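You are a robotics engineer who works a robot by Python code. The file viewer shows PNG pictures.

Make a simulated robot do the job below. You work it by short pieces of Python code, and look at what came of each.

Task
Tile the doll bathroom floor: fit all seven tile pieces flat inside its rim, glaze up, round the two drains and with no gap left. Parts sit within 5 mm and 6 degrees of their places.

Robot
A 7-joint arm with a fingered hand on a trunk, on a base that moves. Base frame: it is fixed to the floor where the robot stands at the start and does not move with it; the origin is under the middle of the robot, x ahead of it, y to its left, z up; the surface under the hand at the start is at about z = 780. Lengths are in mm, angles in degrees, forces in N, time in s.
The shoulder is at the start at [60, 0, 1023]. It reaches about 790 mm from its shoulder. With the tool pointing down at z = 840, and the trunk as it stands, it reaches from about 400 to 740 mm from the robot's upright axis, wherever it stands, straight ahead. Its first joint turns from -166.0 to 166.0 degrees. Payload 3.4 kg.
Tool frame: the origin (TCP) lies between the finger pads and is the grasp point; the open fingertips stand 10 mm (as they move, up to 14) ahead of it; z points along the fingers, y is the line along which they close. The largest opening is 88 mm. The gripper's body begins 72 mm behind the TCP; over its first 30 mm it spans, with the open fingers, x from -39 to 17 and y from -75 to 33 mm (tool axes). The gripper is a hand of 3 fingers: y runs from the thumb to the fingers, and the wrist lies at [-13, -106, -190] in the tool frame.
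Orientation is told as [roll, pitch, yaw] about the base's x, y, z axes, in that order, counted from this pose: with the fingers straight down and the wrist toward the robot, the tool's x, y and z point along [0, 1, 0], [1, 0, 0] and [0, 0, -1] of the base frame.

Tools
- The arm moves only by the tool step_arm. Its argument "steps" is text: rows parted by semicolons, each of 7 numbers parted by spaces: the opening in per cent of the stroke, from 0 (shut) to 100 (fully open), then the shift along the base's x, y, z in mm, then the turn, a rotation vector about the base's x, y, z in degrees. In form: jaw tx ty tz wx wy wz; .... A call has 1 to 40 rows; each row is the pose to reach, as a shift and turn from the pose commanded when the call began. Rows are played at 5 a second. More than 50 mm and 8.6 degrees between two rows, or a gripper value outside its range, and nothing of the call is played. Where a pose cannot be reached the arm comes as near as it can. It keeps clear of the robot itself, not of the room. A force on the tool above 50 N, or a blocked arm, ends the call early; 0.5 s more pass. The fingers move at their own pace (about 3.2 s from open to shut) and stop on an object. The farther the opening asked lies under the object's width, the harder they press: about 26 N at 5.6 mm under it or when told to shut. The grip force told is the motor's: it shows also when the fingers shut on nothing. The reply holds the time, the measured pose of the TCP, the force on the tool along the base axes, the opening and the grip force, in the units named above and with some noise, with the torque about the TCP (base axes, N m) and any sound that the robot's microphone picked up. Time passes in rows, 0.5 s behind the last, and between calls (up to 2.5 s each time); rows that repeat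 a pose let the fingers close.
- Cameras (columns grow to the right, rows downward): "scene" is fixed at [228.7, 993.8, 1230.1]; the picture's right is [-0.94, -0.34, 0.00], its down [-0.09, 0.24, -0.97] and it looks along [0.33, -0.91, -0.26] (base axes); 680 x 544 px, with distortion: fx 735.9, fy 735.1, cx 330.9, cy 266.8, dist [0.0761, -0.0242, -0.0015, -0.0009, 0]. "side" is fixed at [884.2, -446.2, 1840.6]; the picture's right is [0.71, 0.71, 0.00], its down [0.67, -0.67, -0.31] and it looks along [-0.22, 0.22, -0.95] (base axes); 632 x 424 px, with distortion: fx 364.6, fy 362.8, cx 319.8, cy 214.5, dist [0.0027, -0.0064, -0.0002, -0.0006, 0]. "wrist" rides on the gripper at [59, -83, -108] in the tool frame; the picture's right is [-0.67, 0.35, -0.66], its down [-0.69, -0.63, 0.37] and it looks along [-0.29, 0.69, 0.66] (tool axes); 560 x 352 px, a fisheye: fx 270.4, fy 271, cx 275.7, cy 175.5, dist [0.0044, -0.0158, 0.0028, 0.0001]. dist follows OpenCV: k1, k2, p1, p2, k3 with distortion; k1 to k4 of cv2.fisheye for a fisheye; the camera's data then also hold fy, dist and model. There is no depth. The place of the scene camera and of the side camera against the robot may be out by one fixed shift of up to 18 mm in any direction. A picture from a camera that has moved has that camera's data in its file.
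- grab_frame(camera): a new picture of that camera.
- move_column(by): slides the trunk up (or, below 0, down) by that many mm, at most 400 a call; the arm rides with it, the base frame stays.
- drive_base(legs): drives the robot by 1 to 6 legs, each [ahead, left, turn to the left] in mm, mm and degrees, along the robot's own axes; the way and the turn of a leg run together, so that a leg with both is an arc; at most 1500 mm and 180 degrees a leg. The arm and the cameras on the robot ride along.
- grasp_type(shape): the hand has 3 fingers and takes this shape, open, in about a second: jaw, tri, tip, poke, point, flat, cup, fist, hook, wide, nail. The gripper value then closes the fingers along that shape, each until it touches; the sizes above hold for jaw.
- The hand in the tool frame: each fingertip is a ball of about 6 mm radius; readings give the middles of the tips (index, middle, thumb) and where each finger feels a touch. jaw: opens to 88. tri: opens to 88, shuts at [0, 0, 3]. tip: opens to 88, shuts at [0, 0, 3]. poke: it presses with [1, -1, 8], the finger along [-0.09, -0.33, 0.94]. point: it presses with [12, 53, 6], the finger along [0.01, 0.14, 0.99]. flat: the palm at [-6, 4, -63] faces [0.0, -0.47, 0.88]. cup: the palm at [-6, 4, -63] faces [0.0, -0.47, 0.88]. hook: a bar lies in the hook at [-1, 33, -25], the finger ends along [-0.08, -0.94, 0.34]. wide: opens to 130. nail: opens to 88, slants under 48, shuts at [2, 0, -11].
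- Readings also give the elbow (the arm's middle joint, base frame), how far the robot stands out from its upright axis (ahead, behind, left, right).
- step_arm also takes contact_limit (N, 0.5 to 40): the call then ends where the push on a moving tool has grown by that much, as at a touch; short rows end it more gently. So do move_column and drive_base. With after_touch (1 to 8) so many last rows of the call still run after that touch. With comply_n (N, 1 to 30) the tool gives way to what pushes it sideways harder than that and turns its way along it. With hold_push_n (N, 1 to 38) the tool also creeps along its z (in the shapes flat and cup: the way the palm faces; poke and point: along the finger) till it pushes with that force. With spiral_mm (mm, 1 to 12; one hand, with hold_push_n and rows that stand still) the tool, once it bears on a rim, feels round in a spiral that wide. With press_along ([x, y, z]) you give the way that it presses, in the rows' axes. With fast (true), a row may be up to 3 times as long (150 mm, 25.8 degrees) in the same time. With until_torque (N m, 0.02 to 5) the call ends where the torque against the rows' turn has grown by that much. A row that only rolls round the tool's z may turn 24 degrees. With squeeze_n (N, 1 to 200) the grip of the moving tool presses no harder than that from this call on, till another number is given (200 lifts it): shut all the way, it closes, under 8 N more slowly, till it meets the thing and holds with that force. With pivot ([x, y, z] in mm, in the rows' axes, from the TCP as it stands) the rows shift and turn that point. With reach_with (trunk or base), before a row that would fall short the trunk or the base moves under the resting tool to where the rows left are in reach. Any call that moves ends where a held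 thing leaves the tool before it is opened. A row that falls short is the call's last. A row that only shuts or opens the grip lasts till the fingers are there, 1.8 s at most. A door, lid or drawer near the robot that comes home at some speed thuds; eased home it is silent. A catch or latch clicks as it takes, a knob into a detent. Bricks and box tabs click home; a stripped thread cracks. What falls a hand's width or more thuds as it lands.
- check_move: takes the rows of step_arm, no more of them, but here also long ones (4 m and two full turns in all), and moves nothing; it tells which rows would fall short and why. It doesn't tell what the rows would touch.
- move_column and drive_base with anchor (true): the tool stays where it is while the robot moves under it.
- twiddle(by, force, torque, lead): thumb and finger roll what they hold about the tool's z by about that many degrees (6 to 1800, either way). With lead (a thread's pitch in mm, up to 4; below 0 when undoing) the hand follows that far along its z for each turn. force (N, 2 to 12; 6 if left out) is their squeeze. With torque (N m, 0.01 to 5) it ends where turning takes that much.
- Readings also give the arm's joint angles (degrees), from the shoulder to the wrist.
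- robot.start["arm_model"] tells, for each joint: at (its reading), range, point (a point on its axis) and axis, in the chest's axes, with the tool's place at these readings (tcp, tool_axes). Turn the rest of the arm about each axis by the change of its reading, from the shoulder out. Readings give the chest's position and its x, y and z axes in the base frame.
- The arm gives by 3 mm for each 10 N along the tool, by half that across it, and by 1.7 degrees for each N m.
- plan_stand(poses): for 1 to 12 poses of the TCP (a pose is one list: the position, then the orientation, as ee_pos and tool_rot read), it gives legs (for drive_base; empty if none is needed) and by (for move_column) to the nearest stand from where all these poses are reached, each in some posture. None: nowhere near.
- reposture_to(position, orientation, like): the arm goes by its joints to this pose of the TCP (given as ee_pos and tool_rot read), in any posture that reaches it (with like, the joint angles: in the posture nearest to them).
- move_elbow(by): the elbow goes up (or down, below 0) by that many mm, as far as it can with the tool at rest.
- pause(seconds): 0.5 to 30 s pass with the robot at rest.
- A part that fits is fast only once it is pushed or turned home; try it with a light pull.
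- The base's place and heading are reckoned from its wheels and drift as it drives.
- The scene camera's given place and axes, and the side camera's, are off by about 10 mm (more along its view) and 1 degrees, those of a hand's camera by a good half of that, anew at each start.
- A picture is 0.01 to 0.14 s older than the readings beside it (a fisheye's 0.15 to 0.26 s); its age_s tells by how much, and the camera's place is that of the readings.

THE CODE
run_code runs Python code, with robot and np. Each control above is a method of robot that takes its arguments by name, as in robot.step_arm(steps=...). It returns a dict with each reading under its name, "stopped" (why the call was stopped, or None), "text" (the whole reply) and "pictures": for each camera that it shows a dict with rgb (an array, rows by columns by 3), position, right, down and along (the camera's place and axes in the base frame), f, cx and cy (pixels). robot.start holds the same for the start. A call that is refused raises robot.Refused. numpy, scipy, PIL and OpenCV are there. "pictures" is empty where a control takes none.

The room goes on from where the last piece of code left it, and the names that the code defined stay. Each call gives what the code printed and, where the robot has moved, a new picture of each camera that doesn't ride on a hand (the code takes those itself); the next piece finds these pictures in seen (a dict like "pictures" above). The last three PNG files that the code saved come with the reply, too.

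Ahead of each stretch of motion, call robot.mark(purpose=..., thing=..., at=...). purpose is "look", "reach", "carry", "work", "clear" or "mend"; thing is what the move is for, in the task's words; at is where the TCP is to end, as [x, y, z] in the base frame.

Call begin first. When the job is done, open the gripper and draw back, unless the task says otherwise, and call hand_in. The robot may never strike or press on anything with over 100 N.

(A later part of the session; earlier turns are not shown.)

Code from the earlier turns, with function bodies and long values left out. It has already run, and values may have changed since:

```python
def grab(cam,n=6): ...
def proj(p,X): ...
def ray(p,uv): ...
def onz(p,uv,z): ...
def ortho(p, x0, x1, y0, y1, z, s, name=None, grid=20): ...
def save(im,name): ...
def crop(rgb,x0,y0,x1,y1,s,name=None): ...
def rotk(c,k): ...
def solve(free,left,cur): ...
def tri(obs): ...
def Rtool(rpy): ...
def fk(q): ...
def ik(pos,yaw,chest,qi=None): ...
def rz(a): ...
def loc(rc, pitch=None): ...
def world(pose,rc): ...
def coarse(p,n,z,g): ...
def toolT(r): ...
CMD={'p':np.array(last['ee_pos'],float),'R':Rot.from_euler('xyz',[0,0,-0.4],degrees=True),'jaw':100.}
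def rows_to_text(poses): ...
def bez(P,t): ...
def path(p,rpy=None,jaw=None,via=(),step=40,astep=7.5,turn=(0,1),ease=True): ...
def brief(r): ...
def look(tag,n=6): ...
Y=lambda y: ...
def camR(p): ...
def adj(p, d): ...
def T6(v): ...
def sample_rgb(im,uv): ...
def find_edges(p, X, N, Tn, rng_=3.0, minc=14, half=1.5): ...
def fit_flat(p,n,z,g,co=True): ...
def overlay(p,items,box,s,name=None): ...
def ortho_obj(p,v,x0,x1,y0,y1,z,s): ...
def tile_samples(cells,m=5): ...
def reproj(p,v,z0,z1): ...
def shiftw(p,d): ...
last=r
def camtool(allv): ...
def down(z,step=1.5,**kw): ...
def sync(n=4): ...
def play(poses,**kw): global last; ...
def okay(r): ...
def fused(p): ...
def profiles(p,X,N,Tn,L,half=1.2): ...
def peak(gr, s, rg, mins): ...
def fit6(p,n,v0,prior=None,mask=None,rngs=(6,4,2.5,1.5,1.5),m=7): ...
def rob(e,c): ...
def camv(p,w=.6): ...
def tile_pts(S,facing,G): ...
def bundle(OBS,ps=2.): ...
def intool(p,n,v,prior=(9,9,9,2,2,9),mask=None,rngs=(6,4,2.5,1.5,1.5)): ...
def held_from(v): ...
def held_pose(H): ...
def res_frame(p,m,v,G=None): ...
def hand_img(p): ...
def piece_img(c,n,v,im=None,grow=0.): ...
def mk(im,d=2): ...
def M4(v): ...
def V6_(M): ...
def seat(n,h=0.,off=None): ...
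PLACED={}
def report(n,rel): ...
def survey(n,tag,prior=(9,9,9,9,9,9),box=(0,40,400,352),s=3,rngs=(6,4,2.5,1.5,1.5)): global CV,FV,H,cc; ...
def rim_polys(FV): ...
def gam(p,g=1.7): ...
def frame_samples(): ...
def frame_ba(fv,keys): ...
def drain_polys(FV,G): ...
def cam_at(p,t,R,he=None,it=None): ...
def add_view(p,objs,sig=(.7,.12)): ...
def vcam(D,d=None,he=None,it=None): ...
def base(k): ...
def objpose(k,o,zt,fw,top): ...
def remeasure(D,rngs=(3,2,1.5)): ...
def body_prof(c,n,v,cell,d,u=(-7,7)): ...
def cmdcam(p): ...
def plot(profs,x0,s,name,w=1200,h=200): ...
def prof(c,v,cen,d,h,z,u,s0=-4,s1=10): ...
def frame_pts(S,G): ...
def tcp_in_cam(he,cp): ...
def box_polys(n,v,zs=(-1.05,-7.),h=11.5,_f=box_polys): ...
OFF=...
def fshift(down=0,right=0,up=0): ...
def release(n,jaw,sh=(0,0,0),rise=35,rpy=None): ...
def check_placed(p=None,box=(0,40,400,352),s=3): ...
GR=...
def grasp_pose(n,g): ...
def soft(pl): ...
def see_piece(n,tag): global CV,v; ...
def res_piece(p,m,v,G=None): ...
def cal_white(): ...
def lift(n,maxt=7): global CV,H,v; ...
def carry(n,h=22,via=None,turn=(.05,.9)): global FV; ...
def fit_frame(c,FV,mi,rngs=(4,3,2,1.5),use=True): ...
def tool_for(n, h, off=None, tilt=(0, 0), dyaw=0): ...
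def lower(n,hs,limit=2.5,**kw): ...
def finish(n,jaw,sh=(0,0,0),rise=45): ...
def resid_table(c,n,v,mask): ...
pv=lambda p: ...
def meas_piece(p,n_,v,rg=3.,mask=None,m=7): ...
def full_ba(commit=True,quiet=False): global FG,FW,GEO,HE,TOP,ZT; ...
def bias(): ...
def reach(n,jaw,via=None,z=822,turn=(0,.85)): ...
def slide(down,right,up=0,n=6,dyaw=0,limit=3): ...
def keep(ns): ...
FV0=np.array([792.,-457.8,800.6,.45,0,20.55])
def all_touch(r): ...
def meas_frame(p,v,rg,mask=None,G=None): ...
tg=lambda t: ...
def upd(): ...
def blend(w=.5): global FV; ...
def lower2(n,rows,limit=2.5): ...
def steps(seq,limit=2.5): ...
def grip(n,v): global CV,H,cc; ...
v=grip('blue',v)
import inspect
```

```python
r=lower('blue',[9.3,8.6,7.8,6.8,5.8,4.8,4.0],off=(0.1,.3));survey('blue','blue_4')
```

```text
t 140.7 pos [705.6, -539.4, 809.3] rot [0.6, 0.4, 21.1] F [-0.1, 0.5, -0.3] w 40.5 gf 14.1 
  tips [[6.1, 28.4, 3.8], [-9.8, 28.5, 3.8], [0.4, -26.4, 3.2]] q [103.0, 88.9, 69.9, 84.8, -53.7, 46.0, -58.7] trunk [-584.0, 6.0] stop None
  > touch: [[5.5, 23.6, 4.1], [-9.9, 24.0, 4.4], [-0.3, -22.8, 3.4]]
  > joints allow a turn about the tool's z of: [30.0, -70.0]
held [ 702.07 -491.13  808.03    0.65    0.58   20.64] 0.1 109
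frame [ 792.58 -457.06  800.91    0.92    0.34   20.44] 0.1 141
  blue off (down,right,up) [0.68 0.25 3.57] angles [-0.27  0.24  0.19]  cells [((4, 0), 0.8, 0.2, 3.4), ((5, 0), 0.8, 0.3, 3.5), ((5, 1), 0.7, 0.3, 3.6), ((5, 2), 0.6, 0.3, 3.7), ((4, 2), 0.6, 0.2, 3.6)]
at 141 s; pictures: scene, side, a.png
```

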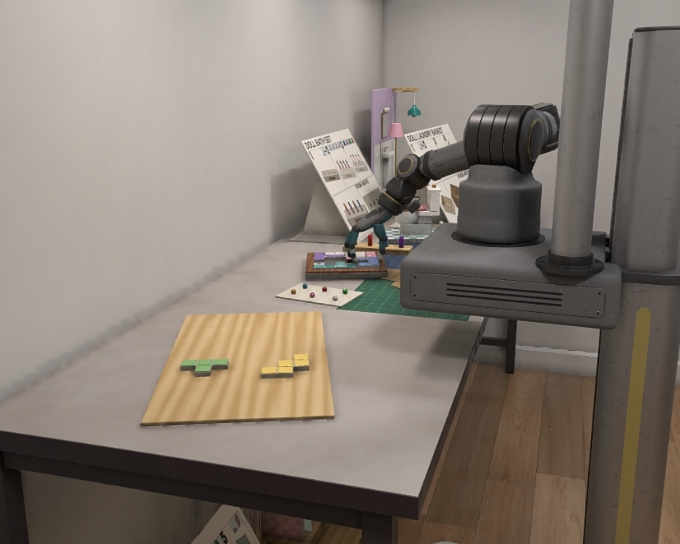

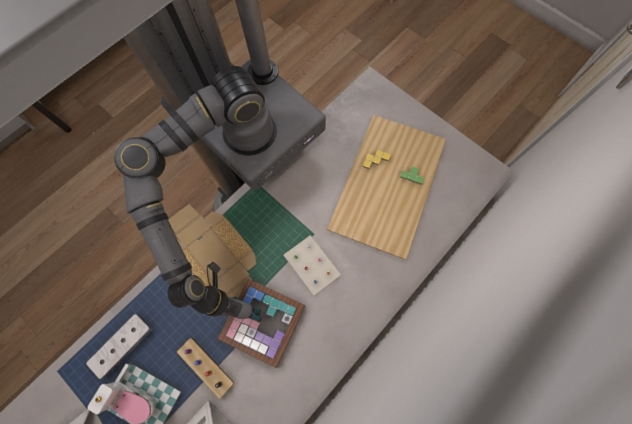

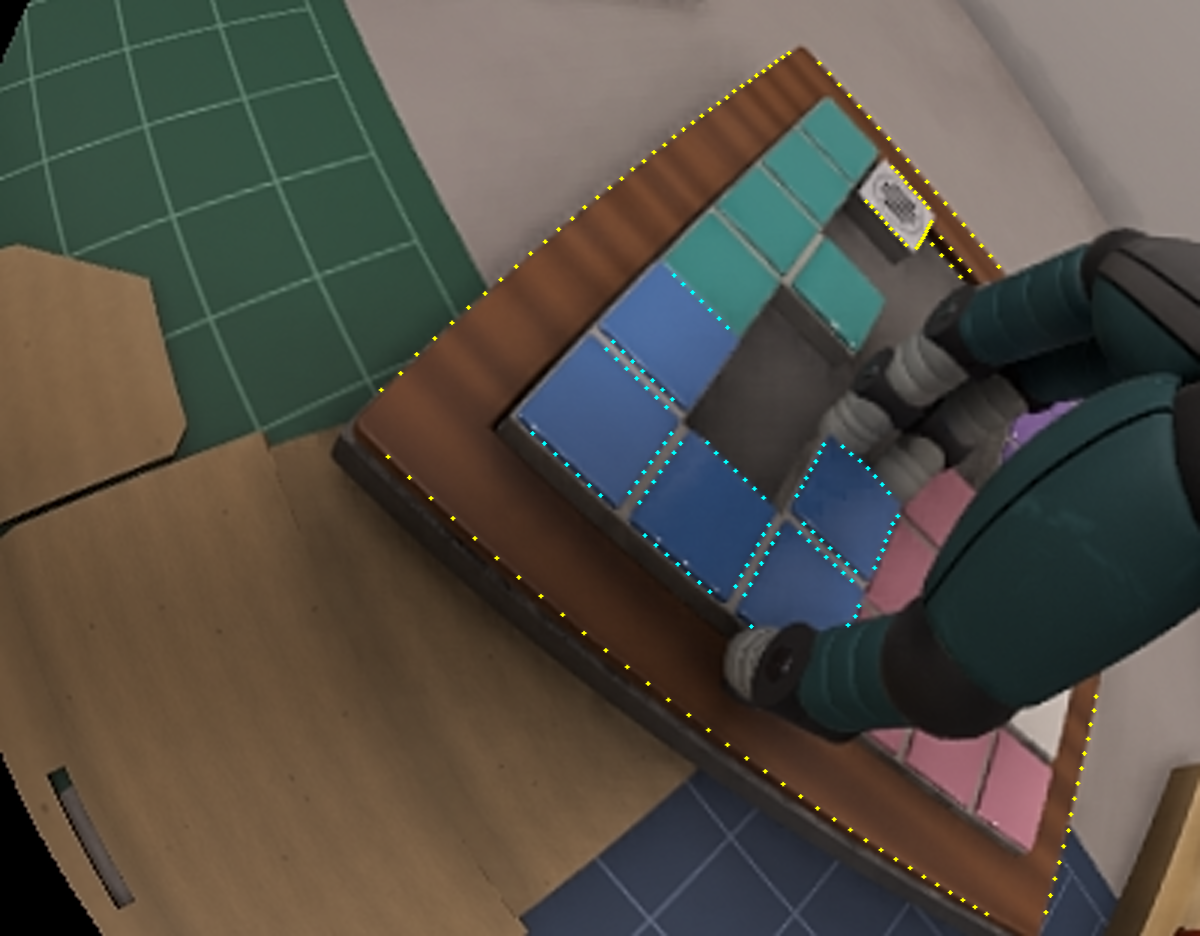

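```python
r=steps([(-.3,0,-.4),(-.4,0,-.9),(-.4,0,-1.3)],limit=2.0);survey('blue','blue_2')
```

```text
t 141.9 pos [706.0, -539.5, 809.3] rot [0.6, 0.5, 21.1] F [0.2, 0.0, 1.0] w 40.5 gf 14.1 
  tips [[5.8, 27.0, 4.3], [-9.8, 28.5, 3.8], [0.4, -26.4, 3.2]] q [102.8, 88.9, 69.8, 84.7, -53.7, 46.0, -58.6] trunk [-585.0, 5.0] stop stopped in row 3: the force on the tool changed by as much as was asked; the commanded pose now lies on the row's line, as far along as the tool got
  > touch: [[6.3, 25.1, 4.1], [-9.3, 24.2, 3.5], [-0.1, -23.2, 2.6]]
  > joints allow a turn about the tool's z of: [30.0, -70.0]
  > stopped in row 3: the force on the tool changed by as much as was asked; the commanded pose now lies on the row's line, as far along as the tool got
  sync [ 705.87 -538.98  810.26] [0.35 0.37 0.3 ]
held [ 701.55 -491.61  808.5     0.84    0.64   21.2 ] 0.1 109
frame [ 791.95 -457.53  802.03    1.08    0.07   20.46] 0.1 140
  blue off (down,right,up) [0.31 0.4  3.47] angles [-0.24  0.59  0.73]  cells [((4, 0), 0.6, 0.2, 3.2), ((5, 0), 0.6, 0.5, 3.5), ((5, 1), 0.3, 0.5, 3.6), ((5, 2), -0.0, 0.5, 3.7), ((4, 2), 0.0, 0.2, 3.4)]
at 142 s; pictures: scene, side, a.png
```

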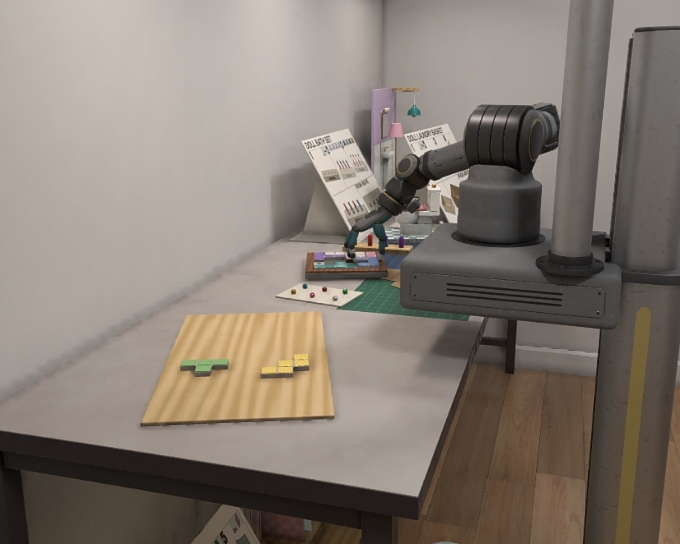

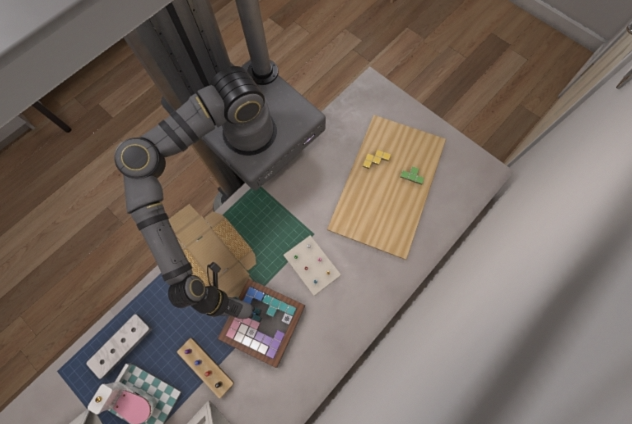

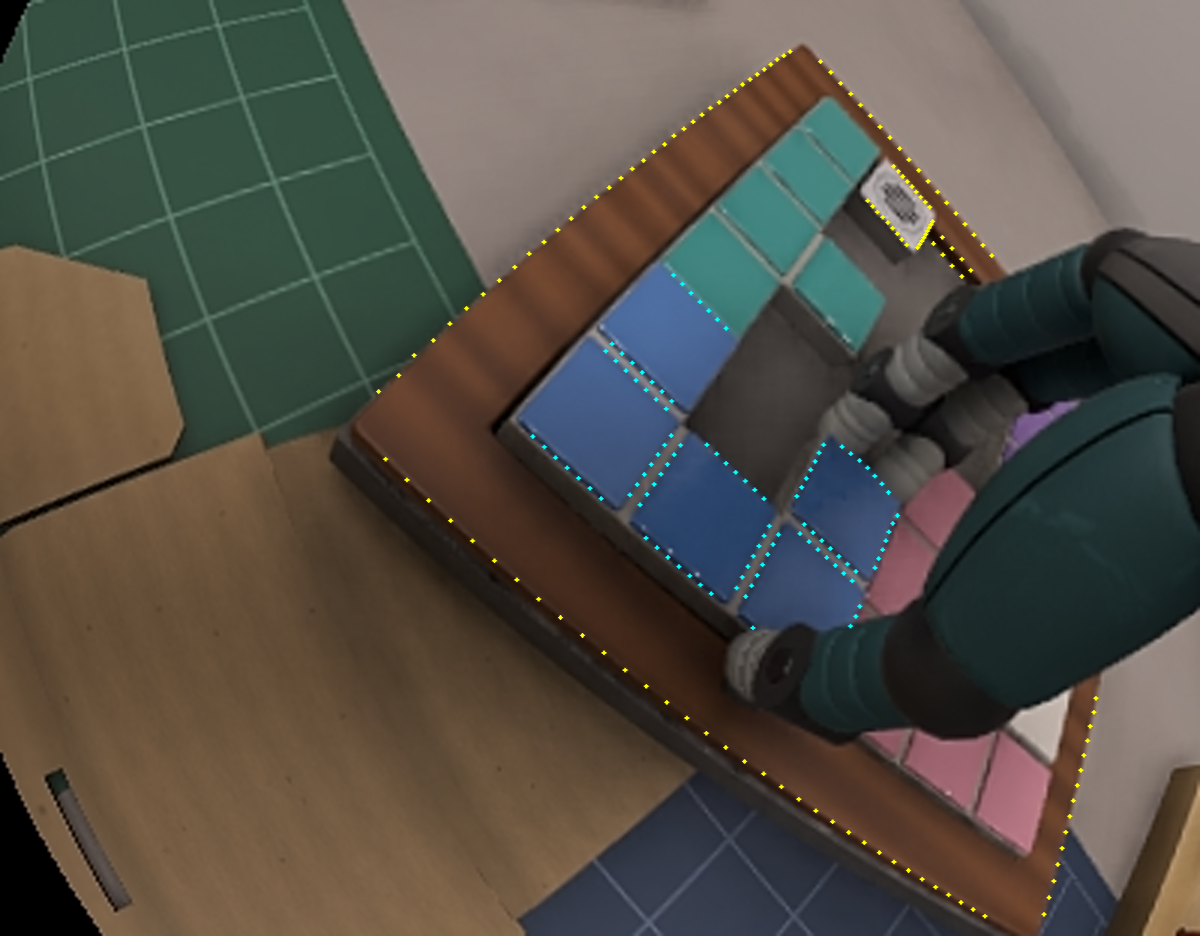

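```python
finish('blue',65)
```

```text
t 144.5 pos [706.2, -540.0, 855.8] rot [-0.1, -0.1, 21.2] F [-0.1, 0.3, -0.1] w 59.5 gf 0.0 
  tips [[4.3, 35.2, 4.4], [-10.2, 35.1, 4.0], [0.0, -35.3, 2.6]] q [105.1, 83.6, 72.8, 88.5, -51.2, 47.7, -56.5] trunk [-585.0, 5.0] stop None
  > joints allow a turn about the tool's z of: [40.0, -80.0]
frame [ 792.12 -457.45  802.47    0.68    0.22   20.53] 0.09 97
pink 91 0.09
  pink off (down,right,up) [ 1.19 -0.14  0.63] angles [-0.88 -0.05 -0.28]  cells [((5, 5), 1.4, -0.2, 1.1), ((5, 4), 1.2, -0.2, 0.8), ((5, 3), 1.1, -0.2, 0.4), ((4, 3), 1.1, -0.1, 0.4), ((3, 3), 1.1, 0.0, 0.4)]
   if flat:  pink off (down,right,up) [0.86 0.38 0.  ] angles [0.   0.   0.12]  cells [((5, 5), 0.8, 0.4, 0.0), ((5, 4), 0.8, 0.4, 0.0), ((5, 3), 0.9, 0.4, 0.0), ((4, 3), 0.9, 0.4, 0.0), ((3, 3), 0.9, 0.3, 0.0)]
white not seen
purple 26 0.11
  purple off (down,right,up) [-0.6  -0.9   1.49] angles [ 0.88 -2.38  1.91]  cells [((0, 3), 0.2, -1.4, 2.5), ((0, 4), -0.6, -1.4, 2.1), ((0, 5), -1.4, -1.4, 1.7), ((2, 4), -0.6, 0.2, 0.1), ((1, 4), -0.6, -0.6, 1.1)]
   if flat:  purple off (down,right,up) [-0.28  0.08  0.  ] angles [0.   0.   0.52]  cells [((0, 3), -0.1, -0.0, 0.0), ((0, 4), -0.3, -0.0, 0.0), ((0, 5), -0.5, -0.1, 0.0), ((2, 4), -0.3, 0.4, 0.0), ((1, 4), -0.3, 0.2, 0.0)]
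teal 91 0.25
  teal off (down,right,up) [ 0.71 -0.48  1.39] angles [ 0.2   0.21 -0.11]  cells [((0, 0), 0.7, -0.4, 1.3), ((1, 0), 0.7, -0.4, 1.4), ((2, 0), 0.7, -0.5, 1.4), ((3, 0), 0.7, -0.5, 1.5), ((2, 1), 0.7, -0.5, 1.4)]
   if flat:  teal off (down,right,up) [-0.56 -0.08  0.  ] angles [ 0.    0.   -0.31]  cells [((0, 0), -0.6, 0.1, 0.0), ((1, 0), -0.6, 0.0, 0.0), ((2, 0), -0.6, -0.1, 0.0), ((3, 0), -0.6, -0.3, 0.0), ((2, 1), -0.5, -0.1, 0.0)]
blue 119 0.15
  blue off (down,right,up) [-0.34  1.23 -0.73] angles [ 0.37 -0.73  1.22]  cells [((4, 0), 0.2, 0.9, -0.4), ((5, 0), 0.2, 1.4, -0.7), ((5, 1), -0.3, 1.4, -0.9), ((5, 2), -0.9, 1.4, -1.0), ((4, 2), -0.8, 0.9, -0.7)]
   if flat:  blue off (down,right,up) [0.04 0.88 0.  ] angles [0.   0.   1.01]  cells [((4, 0), 0.5, 0.6, 0.0), ((5, 0), 0.5, 1.1, 0.0), ((5, 1), 0.0, 1.0, 0.0), ((5, 2), -0.4, 1.0, 0.0), ((4, 2), -0.4, 0.6, 0.0)]
at 144 s; pictures: scene, side, a.png, b.png
```

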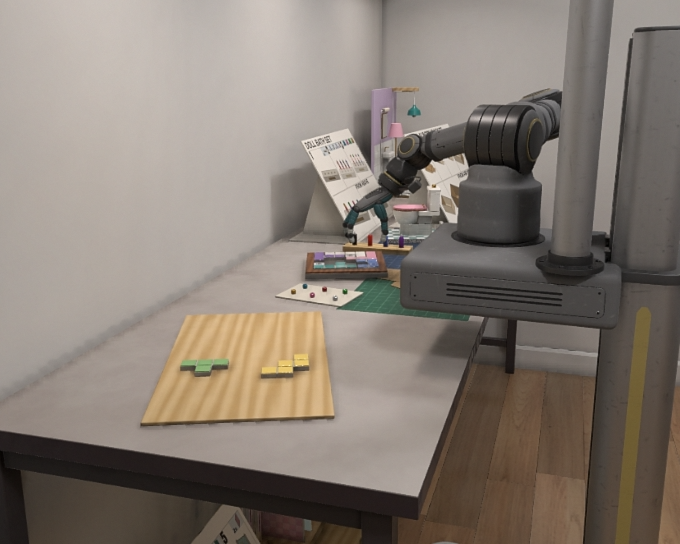

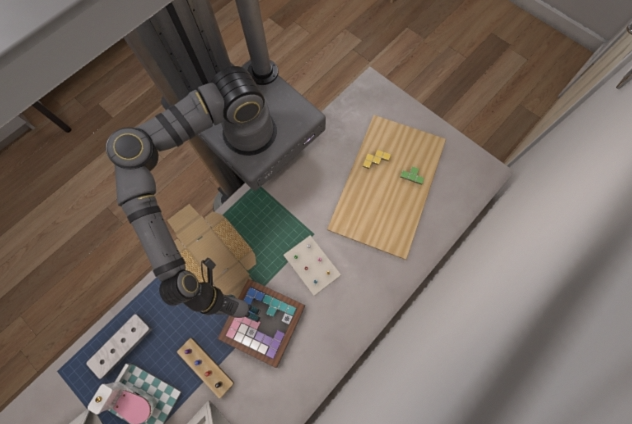

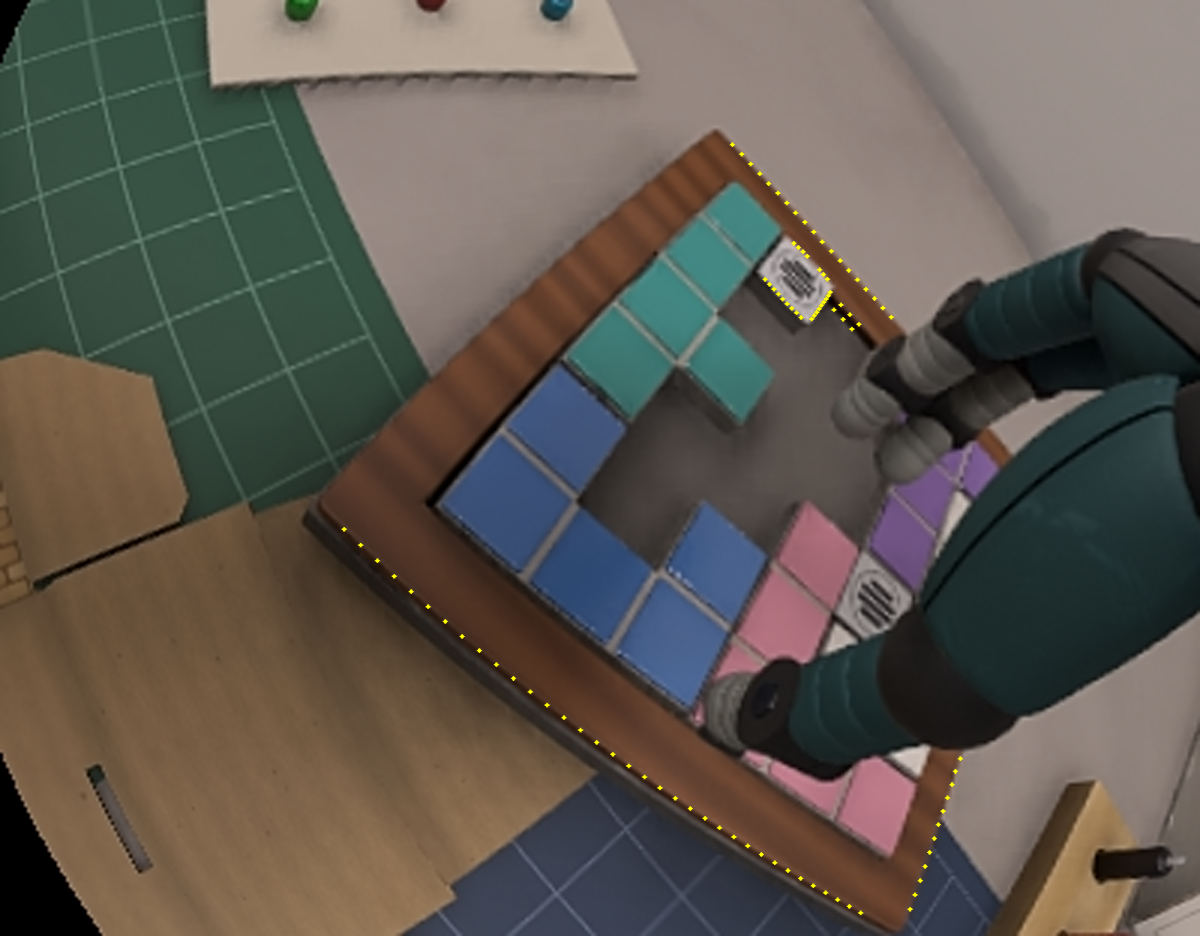

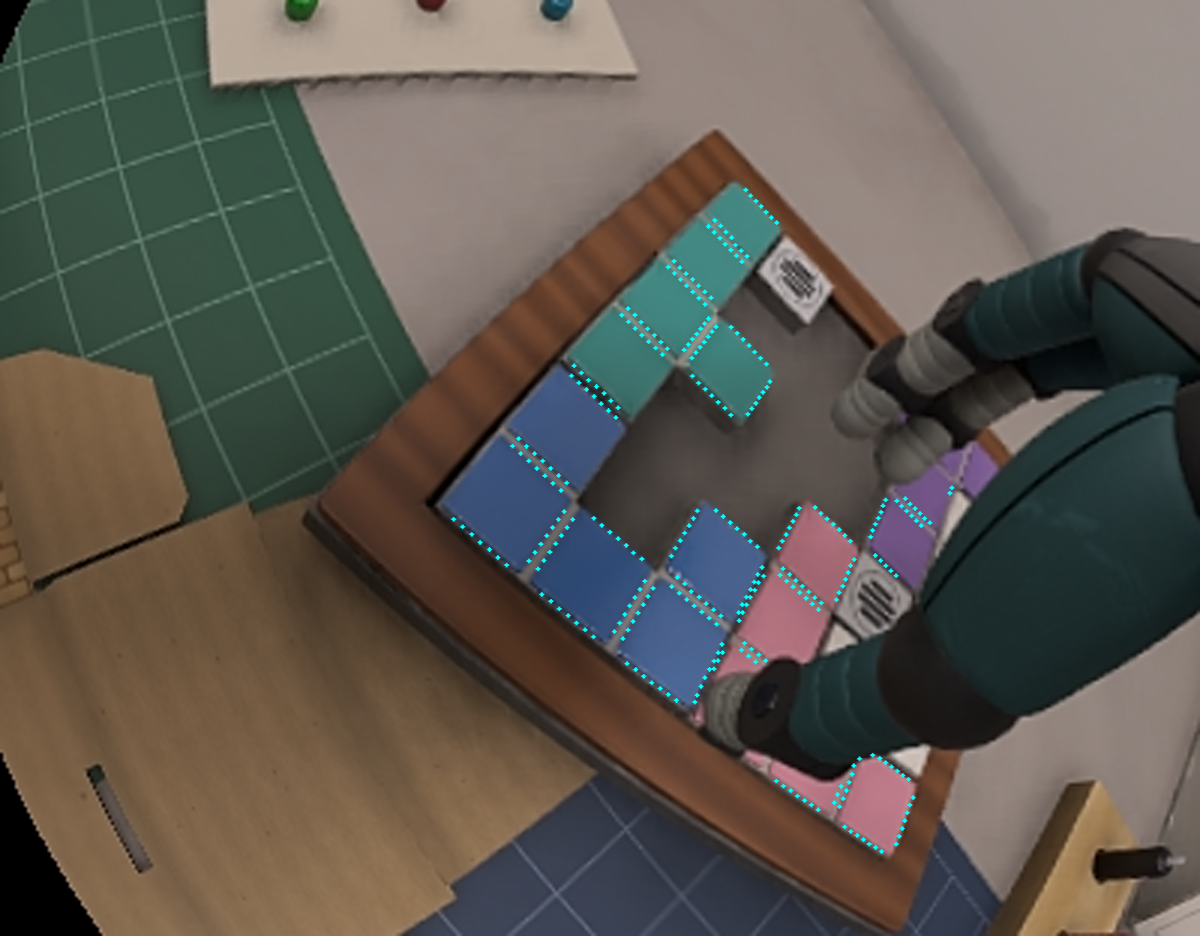

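```python
keep(['blue']);GR['green']=((1+2.2/24,.5),90,47)
ok=reach('green',73,via=[[850,-200,900]]);print(ok,v)
```

```text
[763.03  98.4 ] 113.26812398559797 22 every row is in reach
fingertips at the last pose, as now bent (base frame): [[745.0, 129.0, 786.0], [759.0, 135.0, 786.0], [777.0, 66.0, 787.0]]
t 149.8 pos [763.0, 99.6, 821.3] rot [-0.3, 0.2, 113.2] F [-0.1, 0.0, 0.2] w 65.5 gf 0.1 
  tips [[5.6, 37.2, 4.1], [-10.3, 37.8, 3.5], [-0.7, -39.1, 2.7]] q [15.6, 93.6, 76.7, 76.0, -55.6, 56.9, -67.1] trunk [-585.0, 5.0] stop None
  > joints allow a turn about the tool's z of: [40.0, -50.0]
green pose [780.68 121.19 794.65   0.09   0.03  23.16] err 0.12 90 
 tips in piece frame [[-30.9, 23.2, 23.2], [-15.0, 23.8, 23.8], [-24.4, -53.1, 24.7]]
True [780.68 121.19 794.65   0.09   0.03  23.16]
at 150 s; pictures: scene, side, a.png
```

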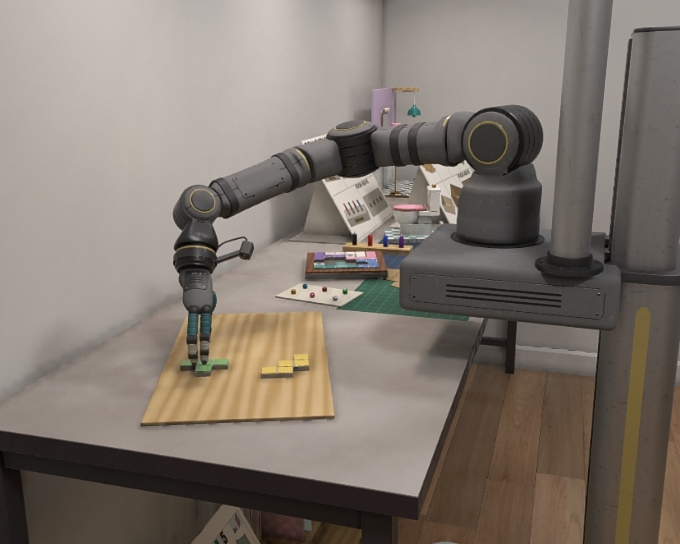

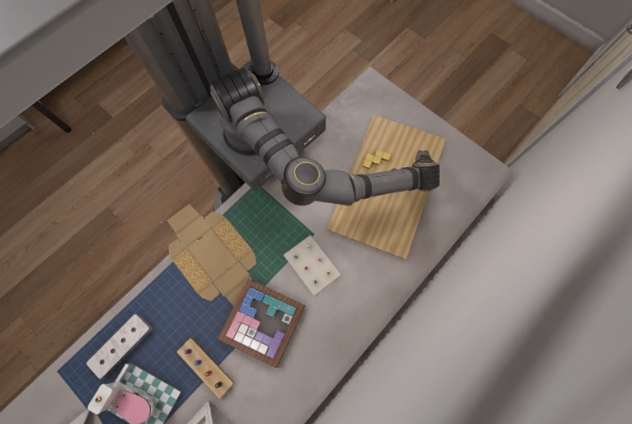

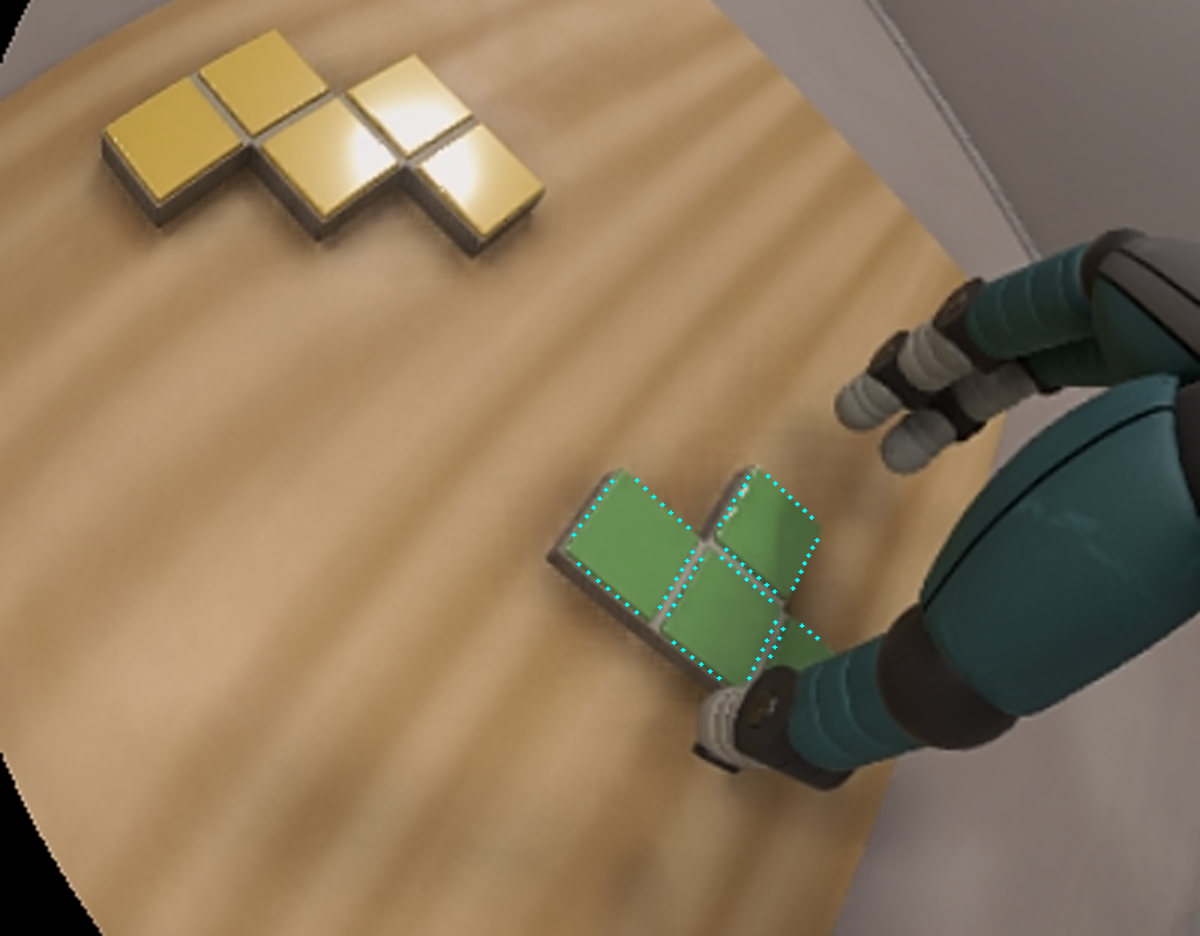

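```python
v=grip('green',v);print(all_touch(last),v)
```

```text
t 152.3 pos [762.2, 99.5, 795.8] rot [-0.3, 0.1, 113.2] F [-0.6, -0.6, 1.8] w 65.6 gf 0.0 
  tips [[5.6, 37.2, 4.1], [-10.3, 37.8, 3.5], [-0.7, -39.1, 2.7]] q [14.6, 96.1, 74.9, 74.1, -56.0, 55.1, -69.1] trunk [-585.0, 5.0] stop None
  > touch: [-, [-6.3, 38.7, 10.4], -]
  > joints allow a turn about the tool's z of: [30.0, -50.0]
green pose [781.54 121.04 793.66   0.2    0.06  23.03] err 0.08 74 
 tips in piece frame [[-32.6, 24.6, -2.2], [-16.7, 25.2, -1.6], [-26.1, -51.7, -0.5]]
t 155.2 pos [762.0, 98.5, 795.7] rot [-0.2, -0.1, 113.1] F [-0.5, 0.8, 1.8] w 40.3 gf 8.8 
  tips [[5.1, 26.0, 4.3], [-9.9, 26.0, 3.5], [0.5, -27.4, 3.4]] q [14.5, 96.2, 74.9, 73.8, -56.0, 55.1, -69.3] trunk [-585.0, 5.0] stop None
  > mean force: [0.03, 0.27, 1.81]
  > touch: [[5.2, 23.4, 4.9], [-9.3, 22.8, 4.5], [1.2, -23.5, 3.5]]
  > joints allow a turn about the tool's z of: [30.0, -40.0]
green pose [781.89 119.98 793.71  -0.2    0.63  23.14] err 0.1 76 
 tips in piece frame [[-31.5, 14.3, -2.7], [-16.5, 14.3, -1.7], [-26.9, -39.1, -1.9]]
True [781.89 119.98 793.71  -0.2    0.63  23.14]
at 155 s; pictures: scene, side, a.png
```

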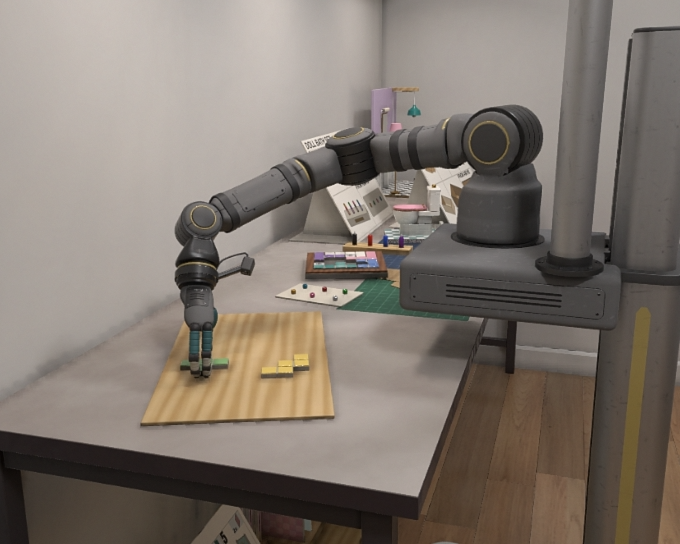

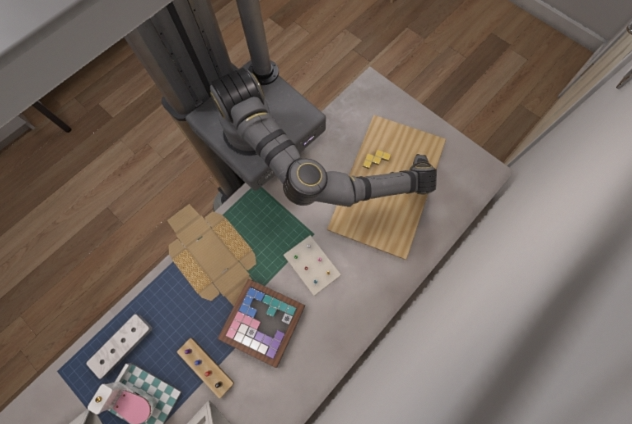

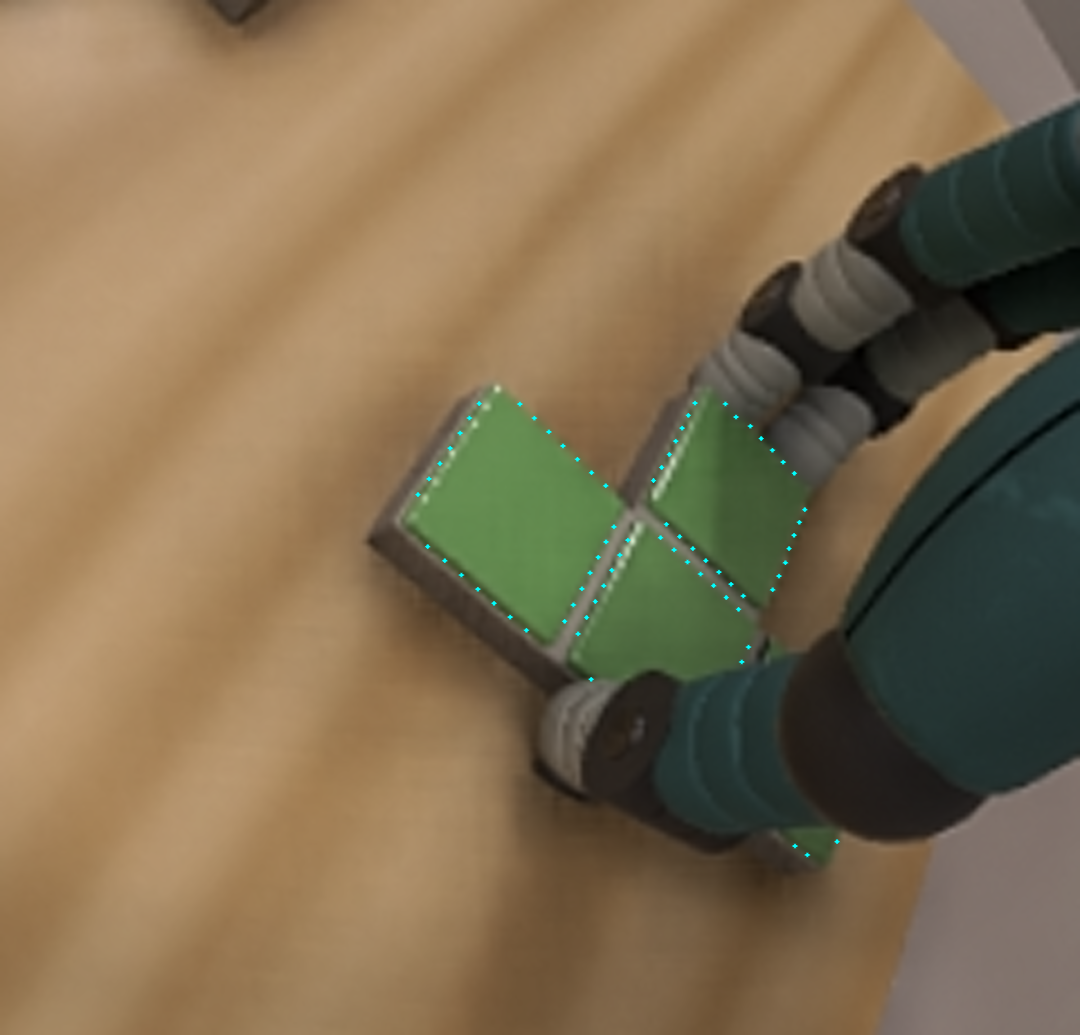

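```python
OFF['green']=(-.25,.15);FV=FV0.copy()
robot.mark(purpose='carry',thing='green tile piece',at=list(tool_for('green',4)[0]))
CMD['jaw']=40.
if lift('green') and all_touch(last): carry('green',via=[[830,30,850],[900,-330,850]])
```

```text
t 156.6 pos [762.7, 100.3, 813.1] rot [-0.2, 0.1, 113.1] F [-0.4, -0.4, -0.2] w 40.3 gf 14.3 
  tips [[5.2, 26.3, 3.0], [-10.3, 26.0, 3.6], [0.5, -27.4, 3.4]] q [15.1, 94.0, 75.6, 75.3, -55.1, 56.0, -68.0] trunk [-585.0, 5.0] stop None
  > touch: [[5.0, 22.1, 3.8], [-9.9, 22.5, 3.1], [1.0, -24.8, 3.1]]
  > joints allow a turn about the tool's z of: [40.0, -50.0]
green pose [781.92 119.79 811.38   0.13   1.66  23.26] err 0.06 76 
 tips in piece frame [[-31.5, 14.9, -1.7], [-16.0, 14.5, -1.8], [-26.9, -38.8, -1.8]]
21 [ 797.65 -504.72  826.91] [-1.21  0.13 20.45] every row is in reach
fingertips at the last pose, as now bent (base frame): [[821.0, -491.0, 802.0], [826.0, -505.0, 802.0], [771.0, -513.0, 802.0]]
t 161.7 pos [797.5, -504.1, 828.3] rot [-1.4, 0.0, 20.1] F [0.7, -0.4, -0.1] w 40.2 gf 14.4 
  tips [[5.2, 26.3, 3.0], [-10.3, 26.0, 3.6], [0.5, -27.4, 3.4]] q [87.4, 85.1, 68.1, 79.6, -53.2, 39.4, -48.1] trunk [-585.0, 5.0] stop None
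  > touch: [[4.9, 21.3, 2.6], [-10.4, 22.7, 3.7], [1.1, -25.7, 2.7]]
  > joints allow a turn about the tool's z of: [20.0, -50.0]
held [ 817.46 -525.56  825.37    0.1     0.29  -69.68] 0.06 76
frame [ 792.16 -457.82  800.36    0.62    0.19   20.86] 0.04 38
  green off (down,right,up) [ 0.33 -0.13 22.41] angles [-0.33 -0.29 -0.53]  cells [((1, 3), 0.6, -0.2, 22.5), ((1, 2), 0.3, -0.2, 22.4), ((1, 1), 0.1, -0.2, 22.2), ((0, 2), 0.3, 0.0, 22.5)]
at 162 s; pictures: scene, side, c.png, a.png
```

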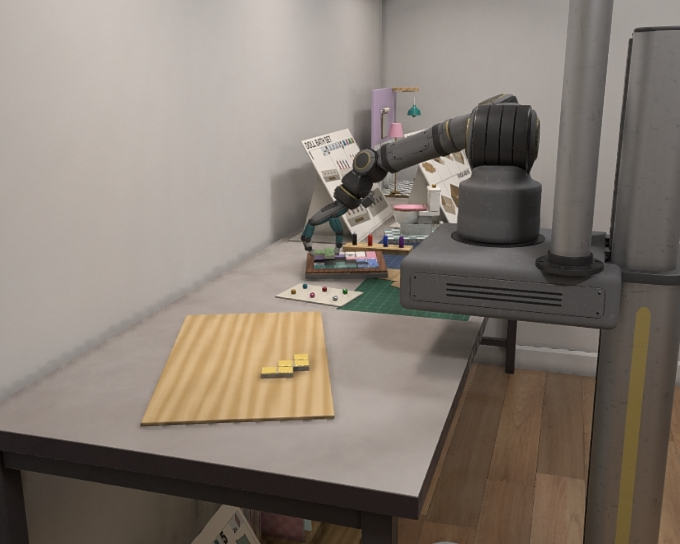

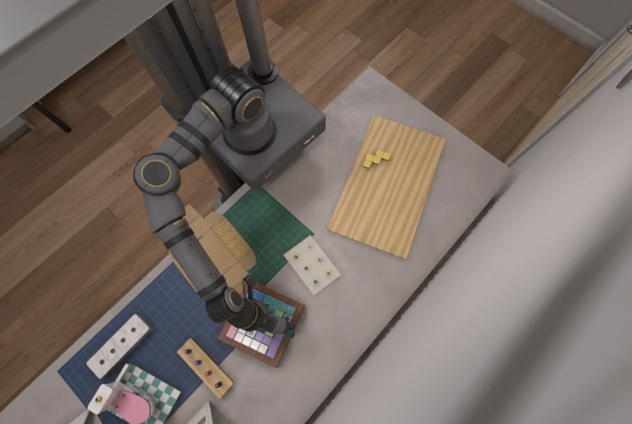

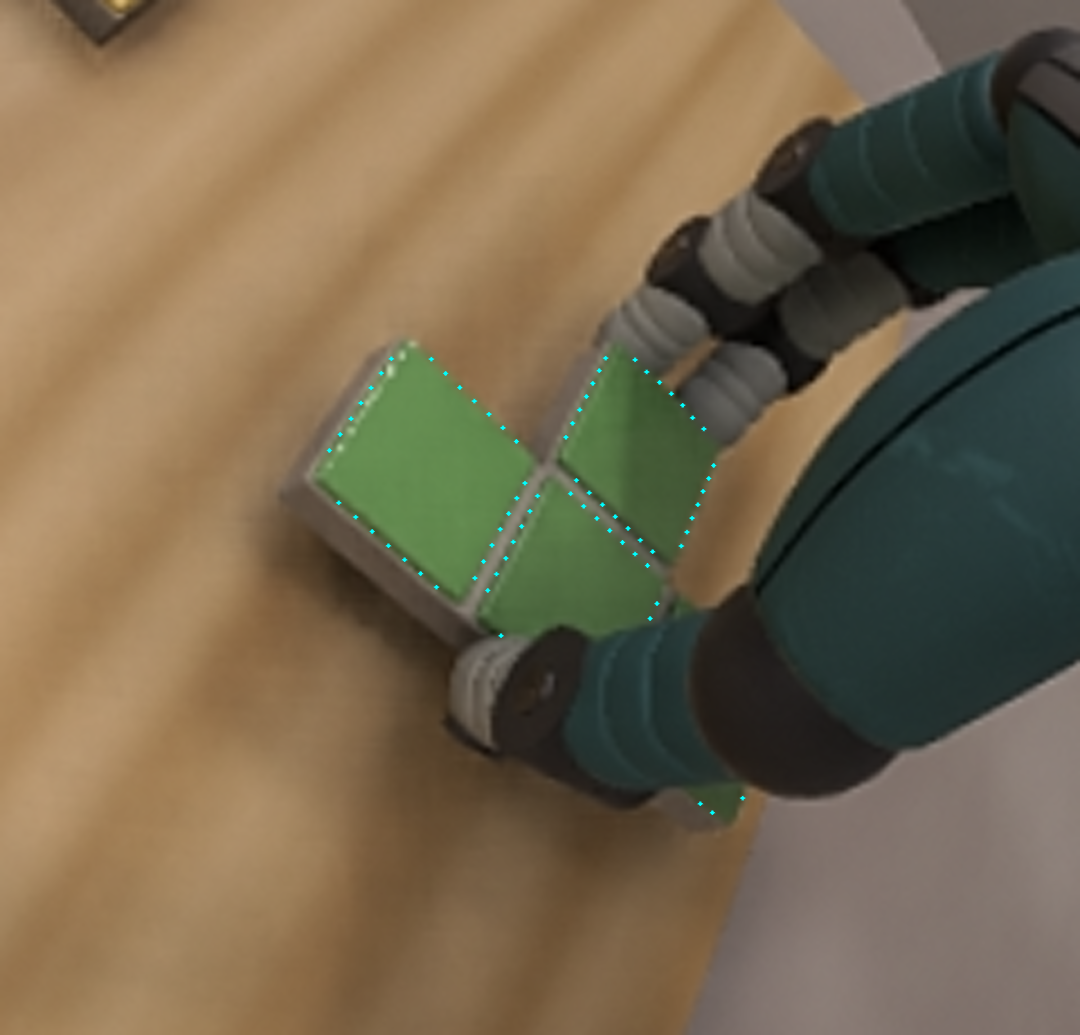

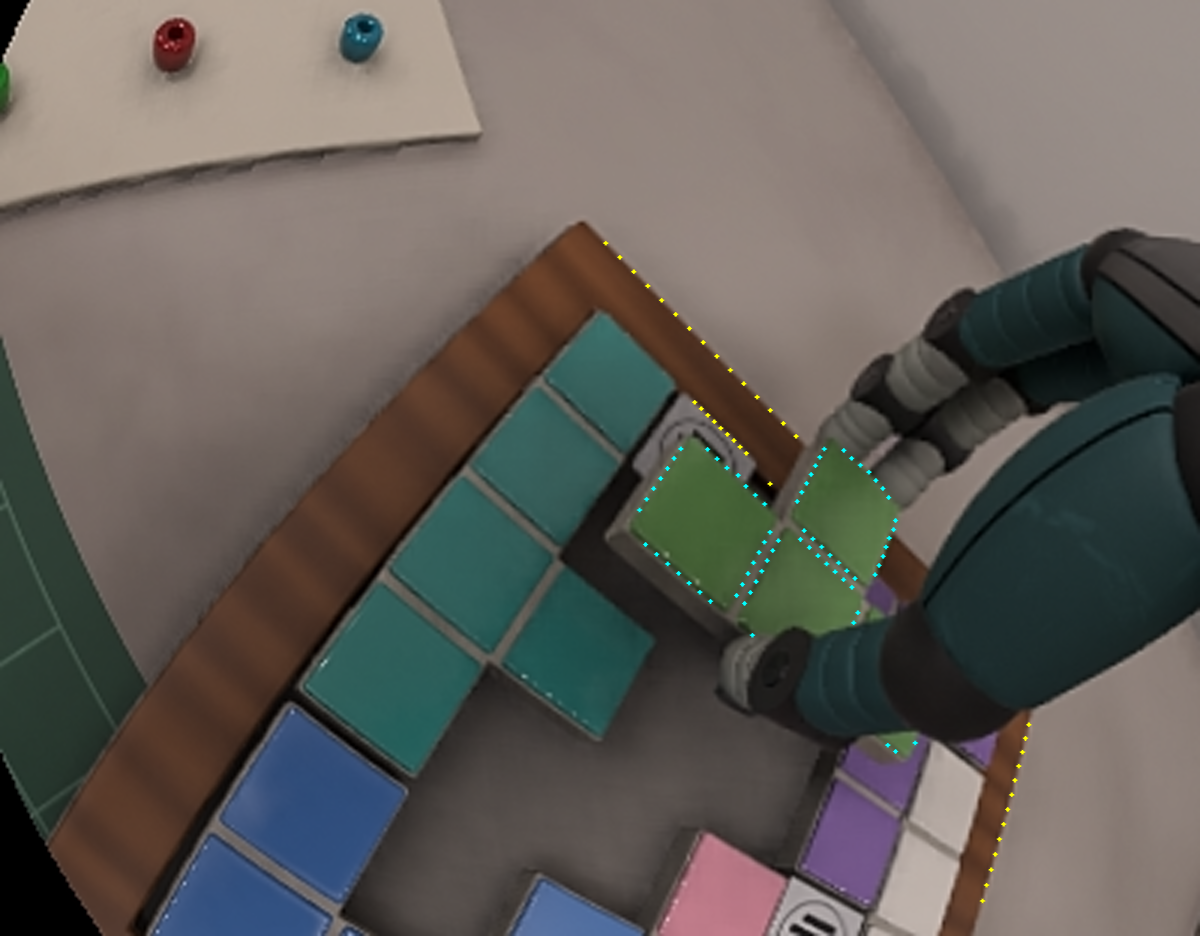

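```python
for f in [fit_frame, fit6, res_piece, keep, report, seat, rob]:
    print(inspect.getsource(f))
print(PLACED)
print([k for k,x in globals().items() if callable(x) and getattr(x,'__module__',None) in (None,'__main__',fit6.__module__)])
check_placed()
```

```text
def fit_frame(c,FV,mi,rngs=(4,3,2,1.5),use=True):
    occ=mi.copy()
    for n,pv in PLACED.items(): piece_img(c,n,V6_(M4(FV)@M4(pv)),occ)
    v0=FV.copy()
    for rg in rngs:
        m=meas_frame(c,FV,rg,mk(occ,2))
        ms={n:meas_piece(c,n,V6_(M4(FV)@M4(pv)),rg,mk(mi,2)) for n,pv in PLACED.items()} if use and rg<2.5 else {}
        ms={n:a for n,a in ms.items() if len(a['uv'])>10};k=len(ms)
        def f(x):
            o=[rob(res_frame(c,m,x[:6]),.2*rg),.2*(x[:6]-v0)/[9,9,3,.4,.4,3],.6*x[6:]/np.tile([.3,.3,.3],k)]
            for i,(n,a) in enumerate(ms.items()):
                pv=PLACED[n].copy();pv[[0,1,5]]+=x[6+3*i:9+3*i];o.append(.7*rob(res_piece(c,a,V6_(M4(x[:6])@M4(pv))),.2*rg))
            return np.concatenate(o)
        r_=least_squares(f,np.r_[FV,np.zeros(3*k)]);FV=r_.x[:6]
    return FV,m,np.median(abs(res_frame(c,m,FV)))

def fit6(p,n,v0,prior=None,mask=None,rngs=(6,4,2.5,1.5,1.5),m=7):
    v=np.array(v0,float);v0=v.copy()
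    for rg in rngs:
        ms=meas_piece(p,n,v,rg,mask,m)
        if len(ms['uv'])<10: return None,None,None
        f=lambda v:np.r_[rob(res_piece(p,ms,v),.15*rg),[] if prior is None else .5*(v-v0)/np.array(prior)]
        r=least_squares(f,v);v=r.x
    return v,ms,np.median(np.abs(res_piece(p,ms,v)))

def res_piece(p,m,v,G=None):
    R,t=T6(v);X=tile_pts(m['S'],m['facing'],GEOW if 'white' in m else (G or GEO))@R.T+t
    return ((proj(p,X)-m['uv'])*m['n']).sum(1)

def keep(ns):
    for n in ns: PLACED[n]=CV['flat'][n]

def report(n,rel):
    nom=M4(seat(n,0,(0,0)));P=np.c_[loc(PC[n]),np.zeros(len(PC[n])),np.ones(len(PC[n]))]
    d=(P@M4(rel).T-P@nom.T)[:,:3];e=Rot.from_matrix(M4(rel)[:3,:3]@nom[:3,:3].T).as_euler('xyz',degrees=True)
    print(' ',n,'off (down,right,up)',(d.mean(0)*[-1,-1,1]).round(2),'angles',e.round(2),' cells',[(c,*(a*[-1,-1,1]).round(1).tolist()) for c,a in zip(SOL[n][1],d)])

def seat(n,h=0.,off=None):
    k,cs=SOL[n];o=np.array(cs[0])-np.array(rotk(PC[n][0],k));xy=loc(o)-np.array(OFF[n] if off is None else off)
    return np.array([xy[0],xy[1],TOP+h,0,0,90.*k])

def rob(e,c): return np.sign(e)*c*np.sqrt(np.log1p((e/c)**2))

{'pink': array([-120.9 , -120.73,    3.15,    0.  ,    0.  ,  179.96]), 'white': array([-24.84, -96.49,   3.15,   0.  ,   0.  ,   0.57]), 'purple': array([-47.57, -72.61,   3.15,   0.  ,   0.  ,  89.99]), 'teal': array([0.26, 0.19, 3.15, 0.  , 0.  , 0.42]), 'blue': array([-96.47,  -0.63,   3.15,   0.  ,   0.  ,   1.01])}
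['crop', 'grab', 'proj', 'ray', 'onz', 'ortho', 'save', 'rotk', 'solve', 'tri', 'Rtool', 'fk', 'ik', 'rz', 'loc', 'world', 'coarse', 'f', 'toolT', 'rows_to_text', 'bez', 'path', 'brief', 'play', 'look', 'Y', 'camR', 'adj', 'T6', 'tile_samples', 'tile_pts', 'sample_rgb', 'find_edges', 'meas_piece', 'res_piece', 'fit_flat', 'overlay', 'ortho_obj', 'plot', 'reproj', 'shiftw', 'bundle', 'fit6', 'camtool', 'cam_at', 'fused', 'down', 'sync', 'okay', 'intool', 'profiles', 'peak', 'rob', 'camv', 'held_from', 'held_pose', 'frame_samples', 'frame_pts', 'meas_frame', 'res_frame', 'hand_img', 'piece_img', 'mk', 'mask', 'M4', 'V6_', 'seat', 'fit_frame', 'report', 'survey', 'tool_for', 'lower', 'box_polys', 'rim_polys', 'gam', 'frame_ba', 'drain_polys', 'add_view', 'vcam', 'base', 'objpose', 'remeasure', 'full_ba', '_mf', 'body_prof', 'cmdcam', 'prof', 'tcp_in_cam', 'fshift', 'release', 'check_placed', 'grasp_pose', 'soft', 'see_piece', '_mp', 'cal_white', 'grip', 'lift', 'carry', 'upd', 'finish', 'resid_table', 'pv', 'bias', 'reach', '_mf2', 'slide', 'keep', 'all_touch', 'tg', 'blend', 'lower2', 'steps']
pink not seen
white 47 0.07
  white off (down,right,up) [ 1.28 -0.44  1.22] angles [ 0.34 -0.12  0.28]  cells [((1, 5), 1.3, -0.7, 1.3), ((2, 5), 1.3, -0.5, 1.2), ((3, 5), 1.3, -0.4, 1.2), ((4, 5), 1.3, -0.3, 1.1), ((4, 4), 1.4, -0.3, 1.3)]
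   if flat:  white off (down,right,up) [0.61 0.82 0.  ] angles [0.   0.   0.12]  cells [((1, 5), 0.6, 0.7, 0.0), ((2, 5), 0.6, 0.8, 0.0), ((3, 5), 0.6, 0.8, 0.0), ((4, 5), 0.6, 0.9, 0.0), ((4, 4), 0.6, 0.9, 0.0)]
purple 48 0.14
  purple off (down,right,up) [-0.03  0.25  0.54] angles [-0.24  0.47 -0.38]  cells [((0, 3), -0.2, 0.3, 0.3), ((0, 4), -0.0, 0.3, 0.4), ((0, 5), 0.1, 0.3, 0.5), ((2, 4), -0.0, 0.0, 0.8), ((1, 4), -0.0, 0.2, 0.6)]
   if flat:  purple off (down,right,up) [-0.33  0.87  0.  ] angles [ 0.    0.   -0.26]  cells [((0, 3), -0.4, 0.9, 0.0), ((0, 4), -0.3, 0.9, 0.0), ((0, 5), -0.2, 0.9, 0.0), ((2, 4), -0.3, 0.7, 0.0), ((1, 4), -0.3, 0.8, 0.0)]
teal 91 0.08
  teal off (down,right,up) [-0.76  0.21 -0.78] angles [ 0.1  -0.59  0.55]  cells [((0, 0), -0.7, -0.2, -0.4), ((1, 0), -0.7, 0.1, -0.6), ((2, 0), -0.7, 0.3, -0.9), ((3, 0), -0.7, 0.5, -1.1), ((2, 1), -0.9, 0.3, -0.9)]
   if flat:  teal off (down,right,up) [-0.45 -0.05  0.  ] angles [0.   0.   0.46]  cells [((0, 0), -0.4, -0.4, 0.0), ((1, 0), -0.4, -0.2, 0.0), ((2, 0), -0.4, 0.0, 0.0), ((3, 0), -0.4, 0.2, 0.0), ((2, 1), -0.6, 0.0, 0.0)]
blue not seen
at 162 s; pictures: b.png
```

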